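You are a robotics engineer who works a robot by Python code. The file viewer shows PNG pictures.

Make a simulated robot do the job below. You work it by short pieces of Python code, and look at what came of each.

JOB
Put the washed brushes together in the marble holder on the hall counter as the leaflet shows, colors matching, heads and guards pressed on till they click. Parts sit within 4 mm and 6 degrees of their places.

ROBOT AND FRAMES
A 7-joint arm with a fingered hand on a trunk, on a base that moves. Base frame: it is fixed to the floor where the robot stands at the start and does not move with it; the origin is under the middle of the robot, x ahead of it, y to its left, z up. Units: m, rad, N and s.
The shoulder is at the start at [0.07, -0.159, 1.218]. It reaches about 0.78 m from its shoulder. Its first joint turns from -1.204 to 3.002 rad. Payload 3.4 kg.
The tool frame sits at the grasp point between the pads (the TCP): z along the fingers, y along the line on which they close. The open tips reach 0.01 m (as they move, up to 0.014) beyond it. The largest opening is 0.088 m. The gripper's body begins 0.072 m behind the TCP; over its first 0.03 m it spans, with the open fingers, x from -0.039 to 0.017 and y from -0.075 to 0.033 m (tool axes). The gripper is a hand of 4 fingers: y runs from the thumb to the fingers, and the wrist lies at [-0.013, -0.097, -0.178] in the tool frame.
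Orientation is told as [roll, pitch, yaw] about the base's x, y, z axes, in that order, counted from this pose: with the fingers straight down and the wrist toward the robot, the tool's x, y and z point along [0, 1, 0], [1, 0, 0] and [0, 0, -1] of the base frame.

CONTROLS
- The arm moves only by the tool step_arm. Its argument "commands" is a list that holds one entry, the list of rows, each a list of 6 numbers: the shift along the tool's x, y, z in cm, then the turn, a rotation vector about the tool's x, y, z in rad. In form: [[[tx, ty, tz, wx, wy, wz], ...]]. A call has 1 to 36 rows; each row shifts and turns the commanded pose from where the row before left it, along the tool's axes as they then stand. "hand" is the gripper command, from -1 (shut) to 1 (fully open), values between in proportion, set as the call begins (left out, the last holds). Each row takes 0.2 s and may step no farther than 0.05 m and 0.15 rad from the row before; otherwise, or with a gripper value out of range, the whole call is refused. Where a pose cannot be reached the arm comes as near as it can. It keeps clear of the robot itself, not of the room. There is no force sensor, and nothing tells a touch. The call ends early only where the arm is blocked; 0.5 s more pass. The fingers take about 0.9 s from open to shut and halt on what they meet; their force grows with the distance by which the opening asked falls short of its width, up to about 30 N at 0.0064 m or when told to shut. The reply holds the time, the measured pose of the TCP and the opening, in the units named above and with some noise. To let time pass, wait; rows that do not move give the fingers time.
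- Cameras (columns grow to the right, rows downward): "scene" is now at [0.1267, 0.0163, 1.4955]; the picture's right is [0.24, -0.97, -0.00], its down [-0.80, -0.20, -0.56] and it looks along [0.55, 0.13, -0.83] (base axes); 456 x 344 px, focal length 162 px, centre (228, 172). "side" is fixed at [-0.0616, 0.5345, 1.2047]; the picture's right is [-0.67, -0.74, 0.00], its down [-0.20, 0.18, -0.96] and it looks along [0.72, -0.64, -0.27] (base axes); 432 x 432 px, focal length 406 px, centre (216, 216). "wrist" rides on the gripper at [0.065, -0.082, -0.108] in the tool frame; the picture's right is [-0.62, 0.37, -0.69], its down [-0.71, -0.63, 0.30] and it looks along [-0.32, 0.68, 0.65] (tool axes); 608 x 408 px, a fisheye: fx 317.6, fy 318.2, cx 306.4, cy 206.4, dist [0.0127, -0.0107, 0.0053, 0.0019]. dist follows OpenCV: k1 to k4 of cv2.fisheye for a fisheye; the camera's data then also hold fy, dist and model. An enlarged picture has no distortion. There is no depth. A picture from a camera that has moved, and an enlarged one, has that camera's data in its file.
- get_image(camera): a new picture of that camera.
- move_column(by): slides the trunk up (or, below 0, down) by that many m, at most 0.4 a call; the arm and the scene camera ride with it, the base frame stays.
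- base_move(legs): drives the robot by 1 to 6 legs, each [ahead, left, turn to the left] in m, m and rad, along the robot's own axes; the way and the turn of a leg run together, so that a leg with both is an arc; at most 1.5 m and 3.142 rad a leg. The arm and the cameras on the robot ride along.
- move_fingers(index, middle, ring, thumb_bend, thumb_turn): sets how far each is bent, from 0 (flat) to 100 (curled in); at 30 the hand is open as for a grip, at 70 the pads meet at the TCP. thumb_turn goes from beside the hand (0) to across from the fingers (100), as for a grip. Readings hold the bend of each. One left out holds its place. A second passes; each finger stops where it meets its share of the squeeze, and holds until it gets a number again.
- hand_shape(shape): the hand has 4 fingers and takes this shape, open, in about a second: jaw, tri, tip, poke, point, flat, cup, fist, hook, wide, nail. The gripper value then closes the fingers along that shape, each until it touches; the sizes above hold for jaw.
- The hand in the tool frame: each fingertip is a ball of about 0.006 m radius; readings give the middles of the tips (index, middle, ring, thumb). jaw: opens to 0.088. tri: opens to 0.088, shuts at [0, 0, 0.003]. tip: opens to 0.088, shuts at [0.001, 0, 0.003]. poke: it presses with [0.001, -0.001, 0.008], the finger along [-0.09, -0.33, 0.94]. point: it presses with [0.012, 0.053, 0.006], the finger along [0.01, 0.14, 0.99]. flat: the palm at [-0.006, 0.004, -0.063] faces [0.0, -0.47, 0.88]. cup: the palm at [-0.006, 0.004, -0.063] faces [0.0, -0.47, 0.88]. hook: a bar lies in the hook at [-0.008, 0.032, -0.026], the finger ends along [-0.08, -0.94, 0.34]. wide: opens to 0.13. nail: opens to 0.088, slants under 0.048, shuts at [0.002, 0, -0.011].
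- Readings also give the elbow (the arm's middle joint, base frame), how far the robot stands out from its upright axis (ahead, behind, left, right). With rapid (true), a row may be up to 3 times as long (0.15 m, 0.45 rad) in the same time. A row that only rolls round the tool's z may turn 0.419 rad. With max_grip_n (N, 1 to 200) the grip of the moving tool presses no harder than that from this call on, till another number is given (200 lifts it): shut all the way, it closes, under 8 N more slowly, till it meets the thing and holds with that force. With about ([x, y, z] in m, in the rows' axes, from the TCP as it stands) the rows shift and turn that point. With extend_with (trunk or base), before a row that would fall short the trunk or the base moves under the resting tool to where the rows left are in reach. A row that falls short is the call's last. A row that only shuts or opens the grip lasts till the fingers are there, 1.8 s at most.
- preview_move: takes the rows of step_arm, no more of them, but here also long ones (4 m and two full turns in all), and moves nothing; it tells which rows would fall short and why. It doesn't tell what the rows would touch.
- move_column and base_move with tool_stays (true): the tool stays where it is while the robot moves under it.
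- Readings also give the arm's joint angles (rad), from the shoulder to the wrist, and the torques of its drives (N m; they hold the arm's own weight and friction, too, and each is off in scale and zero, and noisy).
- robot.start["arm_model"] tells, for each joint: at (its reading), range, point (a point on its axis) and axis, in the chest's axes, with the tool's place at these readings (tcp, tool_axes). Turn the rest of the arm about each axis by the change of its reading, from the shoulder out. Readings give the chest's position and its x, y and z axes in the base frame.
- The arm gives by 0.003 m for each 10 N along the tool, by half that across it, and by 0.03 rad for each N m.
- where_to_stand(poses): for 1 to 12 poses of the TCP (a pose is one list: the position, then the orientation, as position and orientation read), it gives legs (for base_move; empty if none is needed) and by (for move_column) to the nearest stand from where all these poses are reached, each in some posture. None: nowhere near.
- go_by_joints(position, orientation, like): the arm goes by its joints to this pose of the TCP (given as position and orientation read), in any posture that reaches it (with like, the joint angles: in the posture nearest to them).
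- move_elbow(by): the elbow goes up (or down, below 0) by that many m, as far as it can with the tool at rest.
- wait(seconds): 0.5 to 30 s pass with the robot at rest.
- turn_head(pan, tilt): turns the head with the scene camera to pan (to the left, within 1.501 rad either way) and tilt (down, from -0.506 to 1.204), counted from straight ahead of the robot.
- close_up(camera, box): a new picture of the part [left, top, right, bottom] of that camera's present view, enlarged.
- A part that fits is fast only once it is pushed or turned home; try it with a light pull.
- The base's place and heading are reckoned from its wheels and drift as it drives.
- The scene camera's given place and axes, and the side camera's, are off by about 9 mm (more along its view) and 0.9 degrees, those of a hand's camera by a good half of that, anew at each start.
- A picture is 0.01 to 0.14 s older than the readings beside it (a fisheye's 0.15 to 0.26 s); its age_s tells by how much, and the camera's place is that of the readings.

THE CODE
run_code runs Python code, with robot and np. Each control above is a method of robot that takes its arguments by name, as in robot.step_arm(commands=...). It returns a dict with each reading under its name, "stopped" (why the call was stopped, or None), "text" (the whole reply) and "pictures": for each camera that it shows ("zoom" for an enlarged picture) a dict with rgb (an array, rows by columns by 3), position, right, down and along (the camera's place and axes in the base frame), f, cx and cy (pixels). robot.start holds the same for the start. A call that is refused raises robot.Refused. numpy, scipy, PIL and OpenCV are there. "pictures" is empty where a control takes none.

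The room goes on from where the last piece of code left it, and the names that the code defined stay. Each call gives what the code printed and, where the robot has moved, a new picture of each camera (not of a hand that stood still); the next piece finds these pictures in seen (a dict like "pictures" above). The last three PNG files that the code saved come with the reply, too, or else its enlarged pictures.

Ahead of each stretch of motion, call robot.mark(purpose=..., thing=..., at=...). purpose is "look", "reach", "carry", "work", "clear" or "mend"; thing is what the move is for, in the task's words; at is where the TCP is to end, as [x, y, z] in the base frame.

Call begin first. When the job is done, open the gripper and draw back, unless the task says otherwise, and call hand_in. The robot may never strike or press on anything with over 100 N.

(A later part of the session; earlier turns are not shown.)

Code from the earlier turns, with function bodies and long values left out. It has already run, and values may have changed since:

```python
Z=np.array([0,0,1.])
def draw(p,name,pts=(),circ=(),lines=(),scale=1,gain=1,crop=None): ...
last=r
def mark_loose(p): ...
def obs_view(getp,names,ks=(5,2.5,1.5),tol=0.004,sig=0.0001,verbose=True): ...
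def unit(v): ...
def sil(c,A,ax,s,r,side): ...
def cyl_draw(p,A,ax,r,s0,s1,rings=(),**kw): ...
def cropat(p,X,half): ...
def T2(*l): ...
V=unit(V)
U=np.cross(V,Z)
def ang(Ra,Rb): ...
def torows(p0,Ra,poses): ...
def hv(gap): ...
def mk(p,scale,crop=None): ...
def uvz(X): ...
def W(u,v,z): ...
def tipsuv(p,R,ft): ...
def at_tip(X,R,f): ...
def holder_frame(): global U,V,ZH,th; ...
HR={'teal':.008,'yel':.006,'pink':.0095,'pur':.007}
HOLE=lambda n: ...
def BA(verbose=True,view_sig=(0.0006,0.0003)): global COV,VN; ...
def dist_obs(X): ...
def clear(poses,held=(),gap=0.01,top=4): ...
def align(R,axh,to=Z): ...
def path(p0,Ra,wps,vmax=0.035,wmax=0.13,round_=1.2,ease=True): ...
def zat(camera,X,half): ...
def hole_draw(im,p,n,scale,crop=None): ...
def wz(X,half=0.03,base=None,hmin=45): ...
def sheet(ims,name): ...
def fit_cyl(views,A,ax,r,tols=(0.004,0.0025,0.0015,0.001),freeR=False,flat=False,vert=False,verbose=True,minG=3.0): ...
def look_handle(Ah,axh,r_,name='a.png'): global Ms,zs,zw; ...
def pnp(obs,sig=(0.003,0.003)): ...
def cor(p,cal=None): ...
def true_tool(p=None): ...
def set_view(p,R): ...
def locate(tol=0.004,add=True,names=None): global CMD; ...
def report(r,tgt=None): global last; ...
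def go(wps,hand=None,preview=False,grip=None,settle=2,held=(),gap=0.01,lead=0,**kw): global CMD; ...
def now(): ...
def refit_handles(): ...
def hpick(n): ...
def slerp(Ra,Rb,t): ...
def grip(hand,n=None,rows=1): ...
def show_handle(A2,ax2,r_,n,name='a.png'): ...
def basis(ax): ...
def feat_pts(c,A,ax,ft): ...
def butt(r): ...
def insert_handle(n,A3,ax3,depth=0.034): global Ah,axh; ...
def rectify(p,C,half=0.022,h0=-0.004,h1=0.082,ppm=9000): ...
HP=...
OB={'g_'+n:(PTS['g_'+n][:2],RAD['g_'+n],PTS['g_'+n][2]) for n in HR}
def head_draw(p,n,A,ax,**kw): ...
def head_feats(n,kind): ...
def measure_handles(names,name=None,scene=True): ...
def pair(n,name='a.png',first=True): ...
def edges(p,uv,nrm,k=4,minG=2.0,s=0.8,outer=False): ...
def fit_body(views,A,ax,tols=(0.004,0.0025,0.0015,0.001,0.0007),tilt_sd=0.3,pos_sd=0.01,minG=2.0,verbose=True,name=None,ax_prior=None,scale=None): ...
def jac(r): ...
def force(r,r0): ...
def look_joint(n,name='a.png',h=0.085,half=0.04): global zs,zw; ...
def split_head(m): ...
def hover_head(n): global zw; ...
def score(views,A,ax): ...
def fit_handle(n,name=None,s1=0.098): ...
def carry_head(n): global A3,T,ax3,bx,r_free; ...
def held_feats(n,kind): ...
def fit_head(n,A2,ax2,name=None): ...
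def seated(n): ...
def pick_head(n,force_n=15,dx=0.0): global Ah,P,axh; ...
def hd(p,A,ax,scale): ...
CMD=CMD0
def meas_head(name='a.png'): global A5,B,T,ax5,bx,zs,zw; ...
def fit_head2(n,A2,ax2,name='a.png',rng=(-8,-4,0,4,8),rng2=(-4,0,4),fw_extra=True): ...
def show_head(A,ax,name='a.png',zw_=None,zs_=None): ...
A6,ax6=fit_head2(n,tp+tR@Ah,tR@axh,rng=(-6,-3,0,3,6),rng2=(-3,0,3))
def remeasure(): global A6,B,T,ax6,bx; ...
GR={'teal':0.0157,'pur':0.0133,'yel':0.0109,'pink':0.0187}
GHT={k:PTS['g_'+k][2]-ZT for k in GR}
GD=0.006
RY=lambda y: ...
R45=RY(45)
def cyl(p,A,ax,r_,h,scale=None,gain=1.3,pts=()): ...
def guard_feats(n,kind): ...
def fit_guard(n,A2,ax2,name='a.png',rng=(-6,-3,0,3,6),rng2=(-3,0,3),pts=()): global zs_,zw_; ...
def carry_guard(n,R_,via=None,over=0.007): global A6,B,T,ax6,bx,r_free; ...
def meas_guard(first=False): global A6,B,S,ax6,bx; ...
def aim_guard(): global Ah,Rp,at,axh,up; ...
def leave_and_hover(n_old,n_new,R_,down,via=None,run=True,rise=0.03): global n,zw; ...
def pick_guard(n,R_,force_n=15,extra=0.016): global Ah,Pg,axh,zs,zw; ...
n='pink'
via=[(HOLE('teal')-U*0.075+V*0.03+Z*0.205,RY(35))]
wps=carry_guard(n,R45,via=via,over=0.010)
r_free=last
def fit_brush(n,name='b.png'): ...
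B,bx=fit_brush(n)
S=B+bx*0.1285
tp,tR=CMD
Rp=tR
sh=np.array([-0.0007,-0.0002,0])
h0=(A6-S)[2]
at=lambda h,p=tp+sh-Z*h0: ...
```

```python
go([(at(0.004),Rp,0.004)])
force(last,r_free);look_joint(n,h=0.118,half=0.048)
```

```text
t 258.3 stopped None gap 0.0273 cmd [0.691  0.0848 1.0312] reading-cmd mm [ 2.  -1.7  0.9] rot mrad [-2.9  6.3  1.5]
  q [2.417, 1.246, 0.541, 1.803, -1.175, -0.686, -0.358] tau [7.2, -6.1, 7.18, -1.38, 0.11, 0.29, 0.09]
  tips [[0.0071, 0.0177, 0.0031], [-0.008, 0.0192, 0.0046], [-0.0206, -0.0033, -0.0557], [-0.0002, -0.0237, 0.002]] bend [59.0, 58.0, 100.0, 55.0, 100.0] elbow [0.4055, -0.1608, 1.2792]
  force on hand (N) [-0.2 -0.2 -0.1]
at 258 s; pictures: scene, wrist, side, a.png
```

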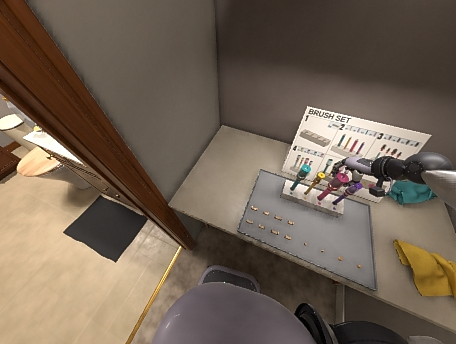

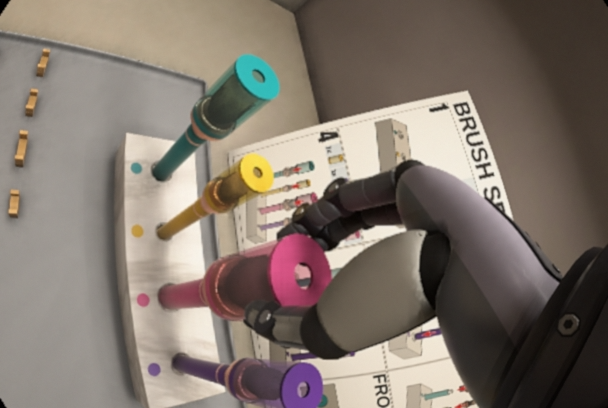

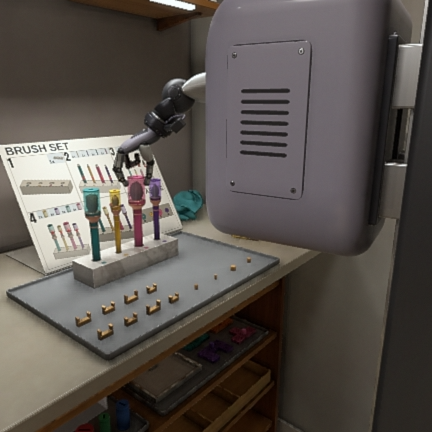

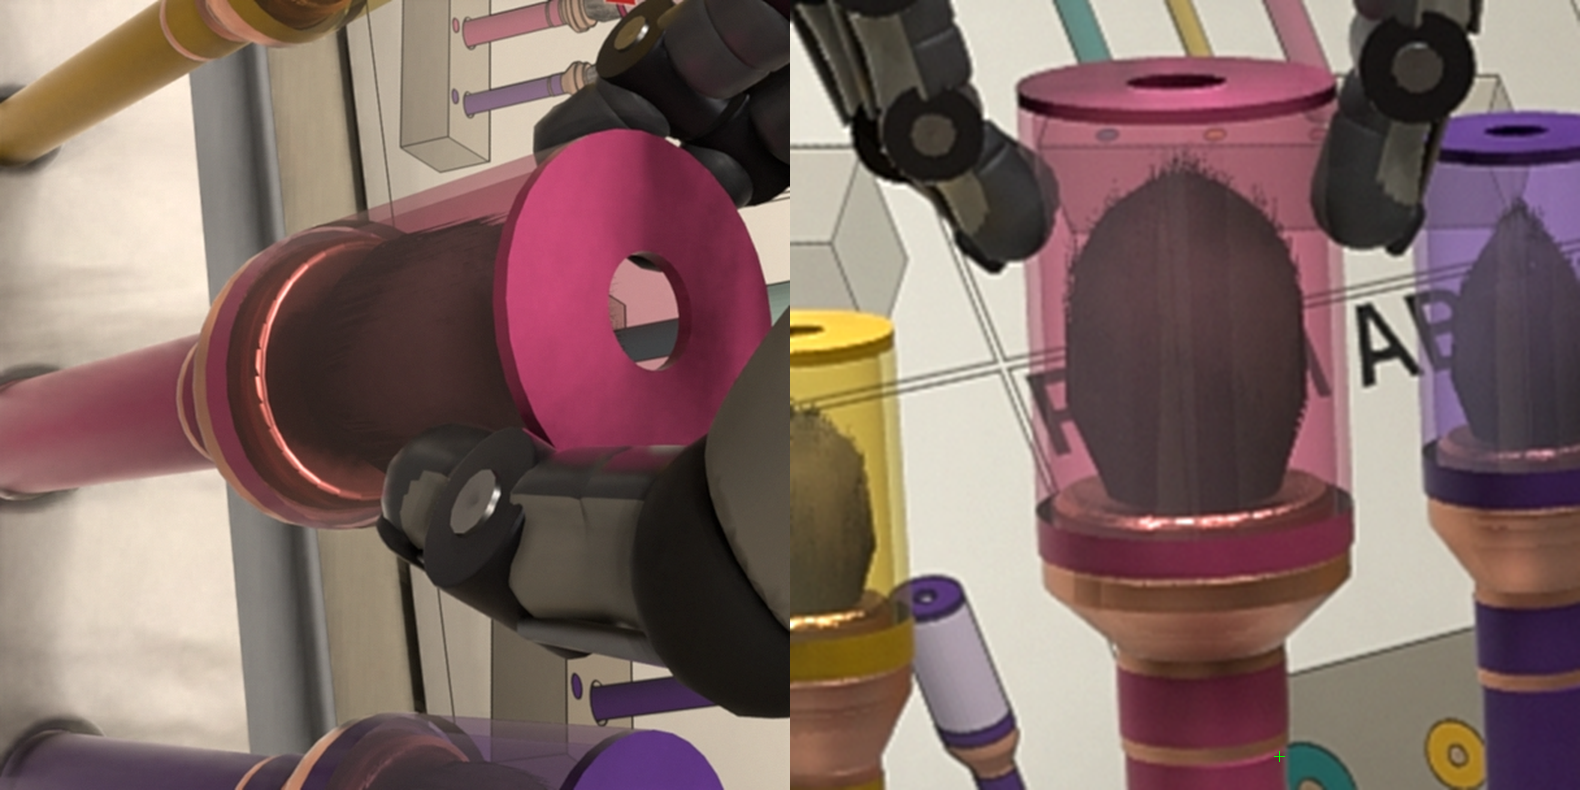

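```python
tp,tR=CMD;tp=tp-Z*0.0028
OB['G_pink']=(HOLE('pink')[:2],0.019,ZH+0.096+GHT['pink'])
end=tp+Z*0.06-U*0.14-V*0.03
w1=[(tp+Z*0.015,tR,0.008),(tp+Z*0.042,tR,0.025)];w2=[(end,tR)]
clear(path(tp,tR,w1),gap=0.053,top=6);clear(path(w1[-1][0],tR,w2),gap=0.088,top=4)
go(w1+w2,preview=True,gap=0.053)
robot.mark(purpose='clear',thing='pink guard',at=list(end))
go([(tp,tR,0.002)],settle=0,ease=False)
grip(hv(0.053))
go(w1,settle=0)
go(w2,hand=1)
locate(add=False)
z2=zat('side',(HOLE('yel')+HOLE('pink'))/2+Z*0.065,0.125);draw(z2,'a.png',gain=1.25,scale=1300/z2['rgb'].shape[0])
z3=wz((HOLE('yel')+HOLE('pink'))/2+Z*0.06,0.14);draw(z3,'b.png',gain=1.2,scale=1.8)
```

```text
clearance: [(('t_tip', 'G_pink'), 6, 1), (('t_ip', 'G_pink'), 8, 0), (('m_tip', 'G_pink'), 9, 0), (('i_tip', 'G_pink'), 9, 0), (('t_tip', 'b_pink'), 11, 0), (('m_dip', 'G_pink'), 14, 0)]
clearance: [(('m_tip', 'G_pink'), 31, 1), (('i_tip', 'G_pink'), 33, 0), (('m_dip', 'G_pink'), 41, 1), (('m_tip', 'b_pink'), 44, 1)]
clearance: [(('t_tip', 'G_pink'), 6, 0), (('m_tip', 'G_pink'), 9, 0), (('i_tip', 'G_pink'), 9, 0), (('t_ip', 'G_pink'), 10, 0)]
11 every row is in reach
t 259.0 stopped None gap 0.0273 cmd [0.691  0.0848 1.0284] reading-cmd mm [ 2.2 -0.6  1.5] rot mrad [-1.6  8.4 -0.2]
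  q [2.412, 1.244, 0.541, 1.801, -1.175, -0.681, -0.36] tau [7.14, -6.91, 6.76, -1.54, 0.2, 0.45, 0.01]
  tips [[0.0071, 0.0177, 0.0031], [-0.008, 0.0192, 0.0046], [-0.0206, -0.0033, -0.0557], [-0.0002, -0.0237, 0.002]] bend [59.0, 58.0, 100.0, 55.0, 100.0] elbow [0.4051, -0.1605, 1.2783]
t 260.4 stopped None gap 0.0531 cmd [0.691  0.0848 1.0284] reading-cmd mm [ 1.2 -1.9  2.1] rot mrad [-2.3  7.3  1.3]
  q [2.414, 1.248, 0.539, 1.805, -1.176, -0.681, -0.36] tau [7.42, -6.14, 6.69, -1.34, 0.17, 0.32, 0.03]
  tips [[0.008, 0.0333, 0.0031], [-0.0073, 0.0324, 0.0026], [-0.0213, -0.0062, -0.0475], [-0.0003, -0.0345, 0.002]] bend [46.0, 46.0, 96.0, 47.0, 99.0] elbow [0.4093, -0.1609, 1.2806]
t 262.0 stopped None gap 0.0528 cmd [0.691  0.0848 1.0704] reading-cmd mm [ 2.1 -0.5  1.1] rot mrad [-0.7  7.5 -0.9]
  q [2.51, 1.246, 0.559, 1.798, -1.147, -0.791, -0.34] tau [7.64, -7.45, 6.99, -1.77, 0.26, 0.24, -0.01]
  tips [[0.008, 0.0333, 0.0031], [-0.0073, 0.0324, 0.0026], [-0.0209, -0.0061, -0.0464], [-0.0003, -0.0345, 0.002]] bend [45.0, 46.0, 95.0, 47.0, 99.0] elbow [0.4008, -0.161, 1.2848]
t 264.2 stopped None gap 0.0876 cmd [0.5571 0.0343 1.0884] reading-cmd mm [1.3 0.4 2. ] rot mrad [ 0.7  6.9 -0.5]
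  q [2.595, 1.967, 0.941, 2.288, -1.496, -1.414, -0.19] tau [2.27, -8.06, 5.45, -0.09, 0.16, 0.36, 0.02]
  tips [[0.0082, 0.05, 0.0021], [-0.0064, 0.0502, 0.003], [-0.0209, -0.0061, -0.0464], [-0.0004, -0.0496, 0.0016]] bend [30.0, 30.0, 95.0, 33.0, 97.0] elbow [0.2924, -0.1987, 1.1332]
pnp rot mrad [-0.4  0.5 -0.4] shift mm [-0.63 -0.63  0.21] sd [1.4 1.7 1.  0.6 0.6 0.5] rms 0.3
  located with ['dot_teal', 'dot_yel', 'dot_pink', 'dot_pur', 'hold_FL'] tool moved mm [-0.7 -0.7  0.1] vs reading [-2.  -1.1 -1.9]
at 264 s; pictures: scene, wrist, side, a.png, b.png
```

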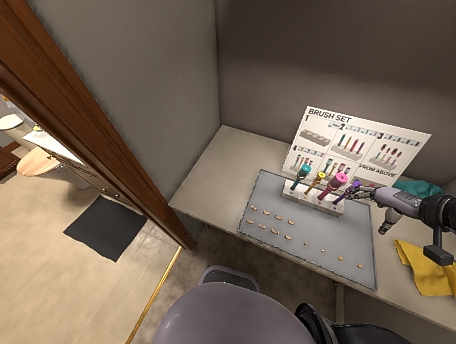

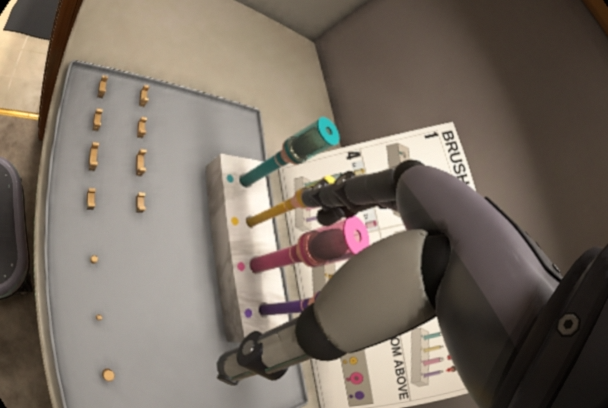

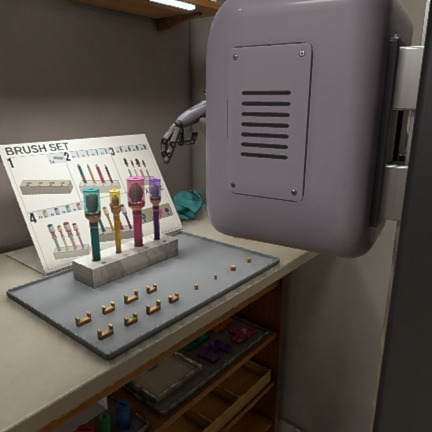

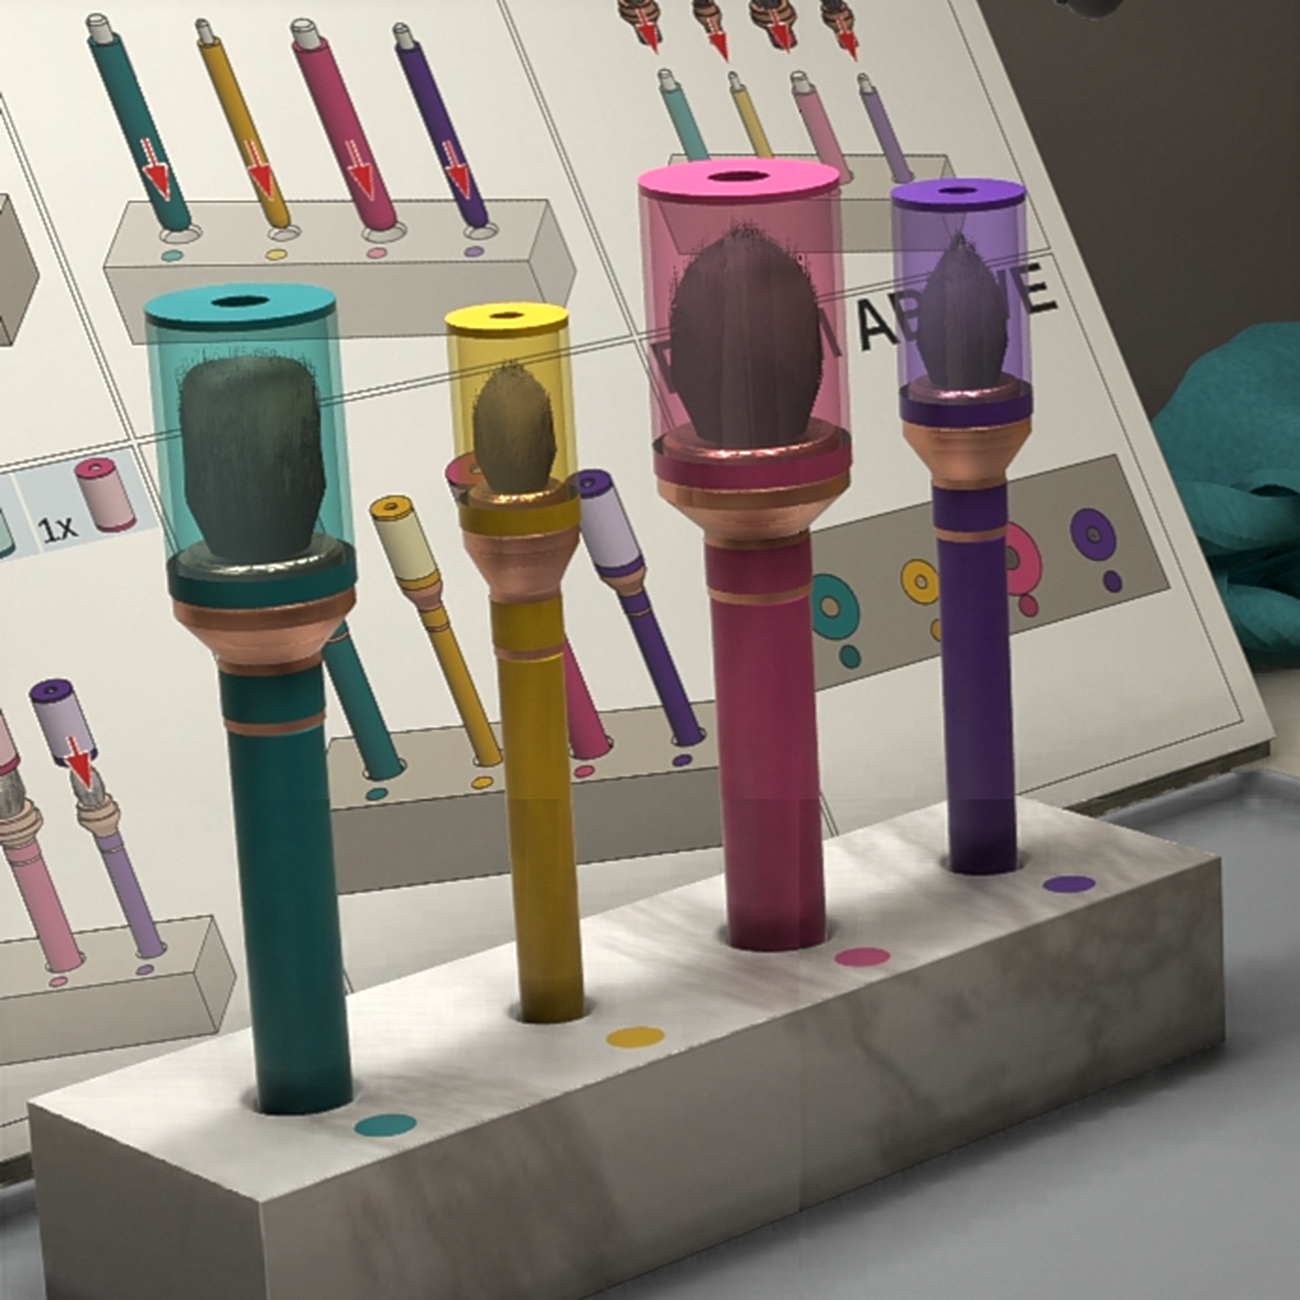

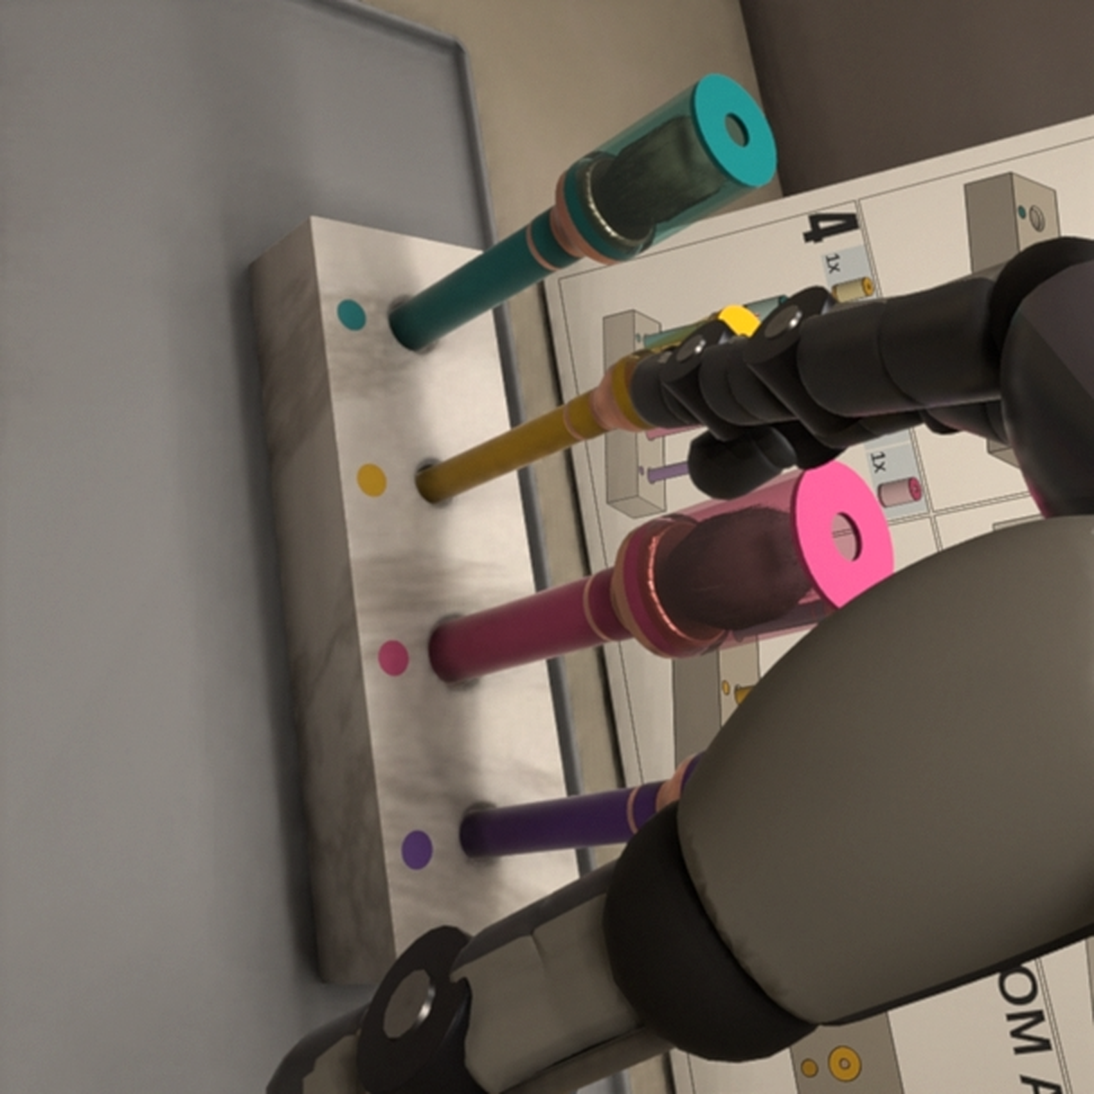

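```python
ims=[]
for k in ['teal','yel','pink','pur']:
    r_=HR[k];H=HOLE(k);rb,rr,rs,rbr,ht=HP[k];s0=0.1035;sg=s0+0.025;h=GHT[k];g=GR[k]
    z1=zat('side',H+Z*0.075,0.085);z2=wz(H+Z*0.06,0.08)
    fs=[('sil',np.linspace(0.05,0.1,16),r_),('sil',s0+np.linspace(0.003,0.009,5),rb),('ring',s0+0.0108,rb,0,60,8),('ring',sg+h,g,180,60,8),('sil',sg+np.linspace(0.001,0.004,3),g)]
    fw=[('sil',np.linspace(0.045,0.095,16),r_)]
    B,bx=fit_body([(z1,fs),(z2,fw)],H-Z*0.033,Z,tols=(0.002,0.0012,0.0008,0.0005),tilt_sd=0.05,pos_sd=0.0007,verbose=False)
    print(k,'foot-hole',np.round((B-H)*1e3,1),'lid-hole',np.round((B+bx*(sg+h)-H)*1e3,1),'tilt',np.round(np.degrees(bx[:2]),1))
    im=cyl(z1,B+bx*sg,bx,g,h,scale=900/z1['rgb'].shape[0]);w_=im.size[0];ims.append(im.crop((w_//4,0,w_*3//4,im.size[1])))
sheet(ims,'a.png')
```

```text
teal foot-hole [  0.1  -0.5 -32.1] lid-hole [ -0.5  -0.2 147.1] tilt [-0.2  0.1]
yel foot-hole [  0.6  -0.4 -31.9] lid-hole [  1.1  -0.5 135.1] tilt [ 0.2 -0. ]
pink foot-hole [ -0.    0.3 -32.2] lid-hole [  0.4   0.6 152.7] tilt [0.1 0.1]
pur foot-hole [  1.1   0.1 -32. ] lid-hole [  0.8   0.4 142. ] tilt [-0.1  0.1]
at 264 s; pictures: a.png
```

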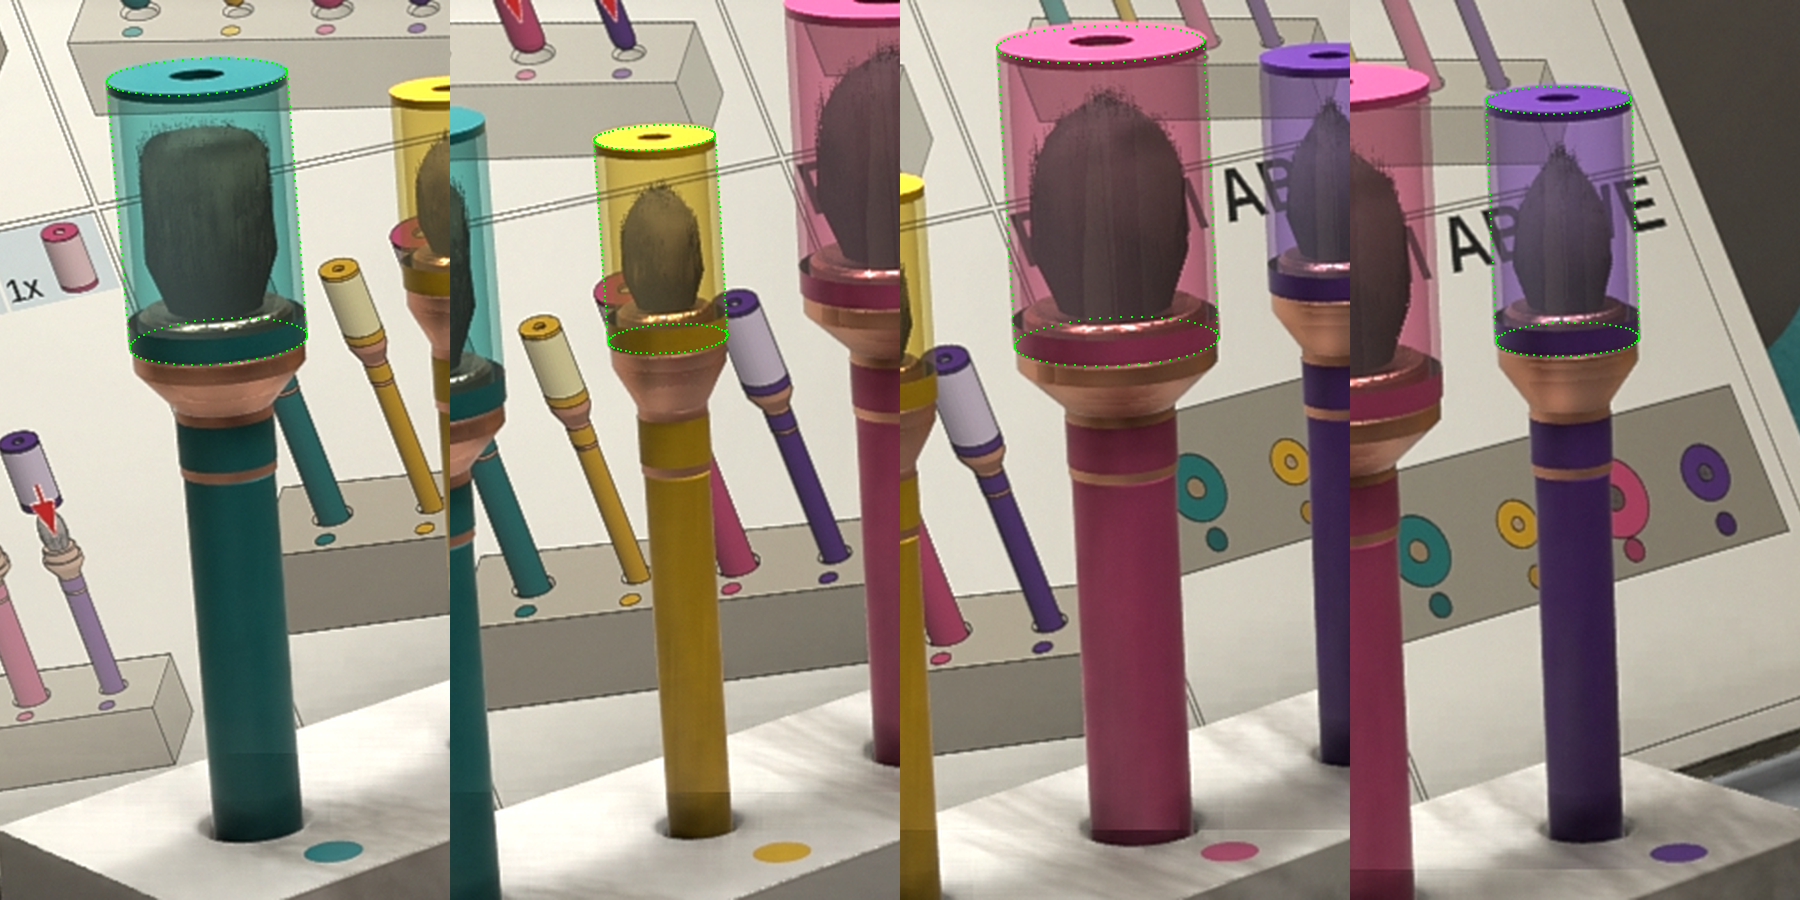

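Request:
hand_in()

```text
Handed in.
```

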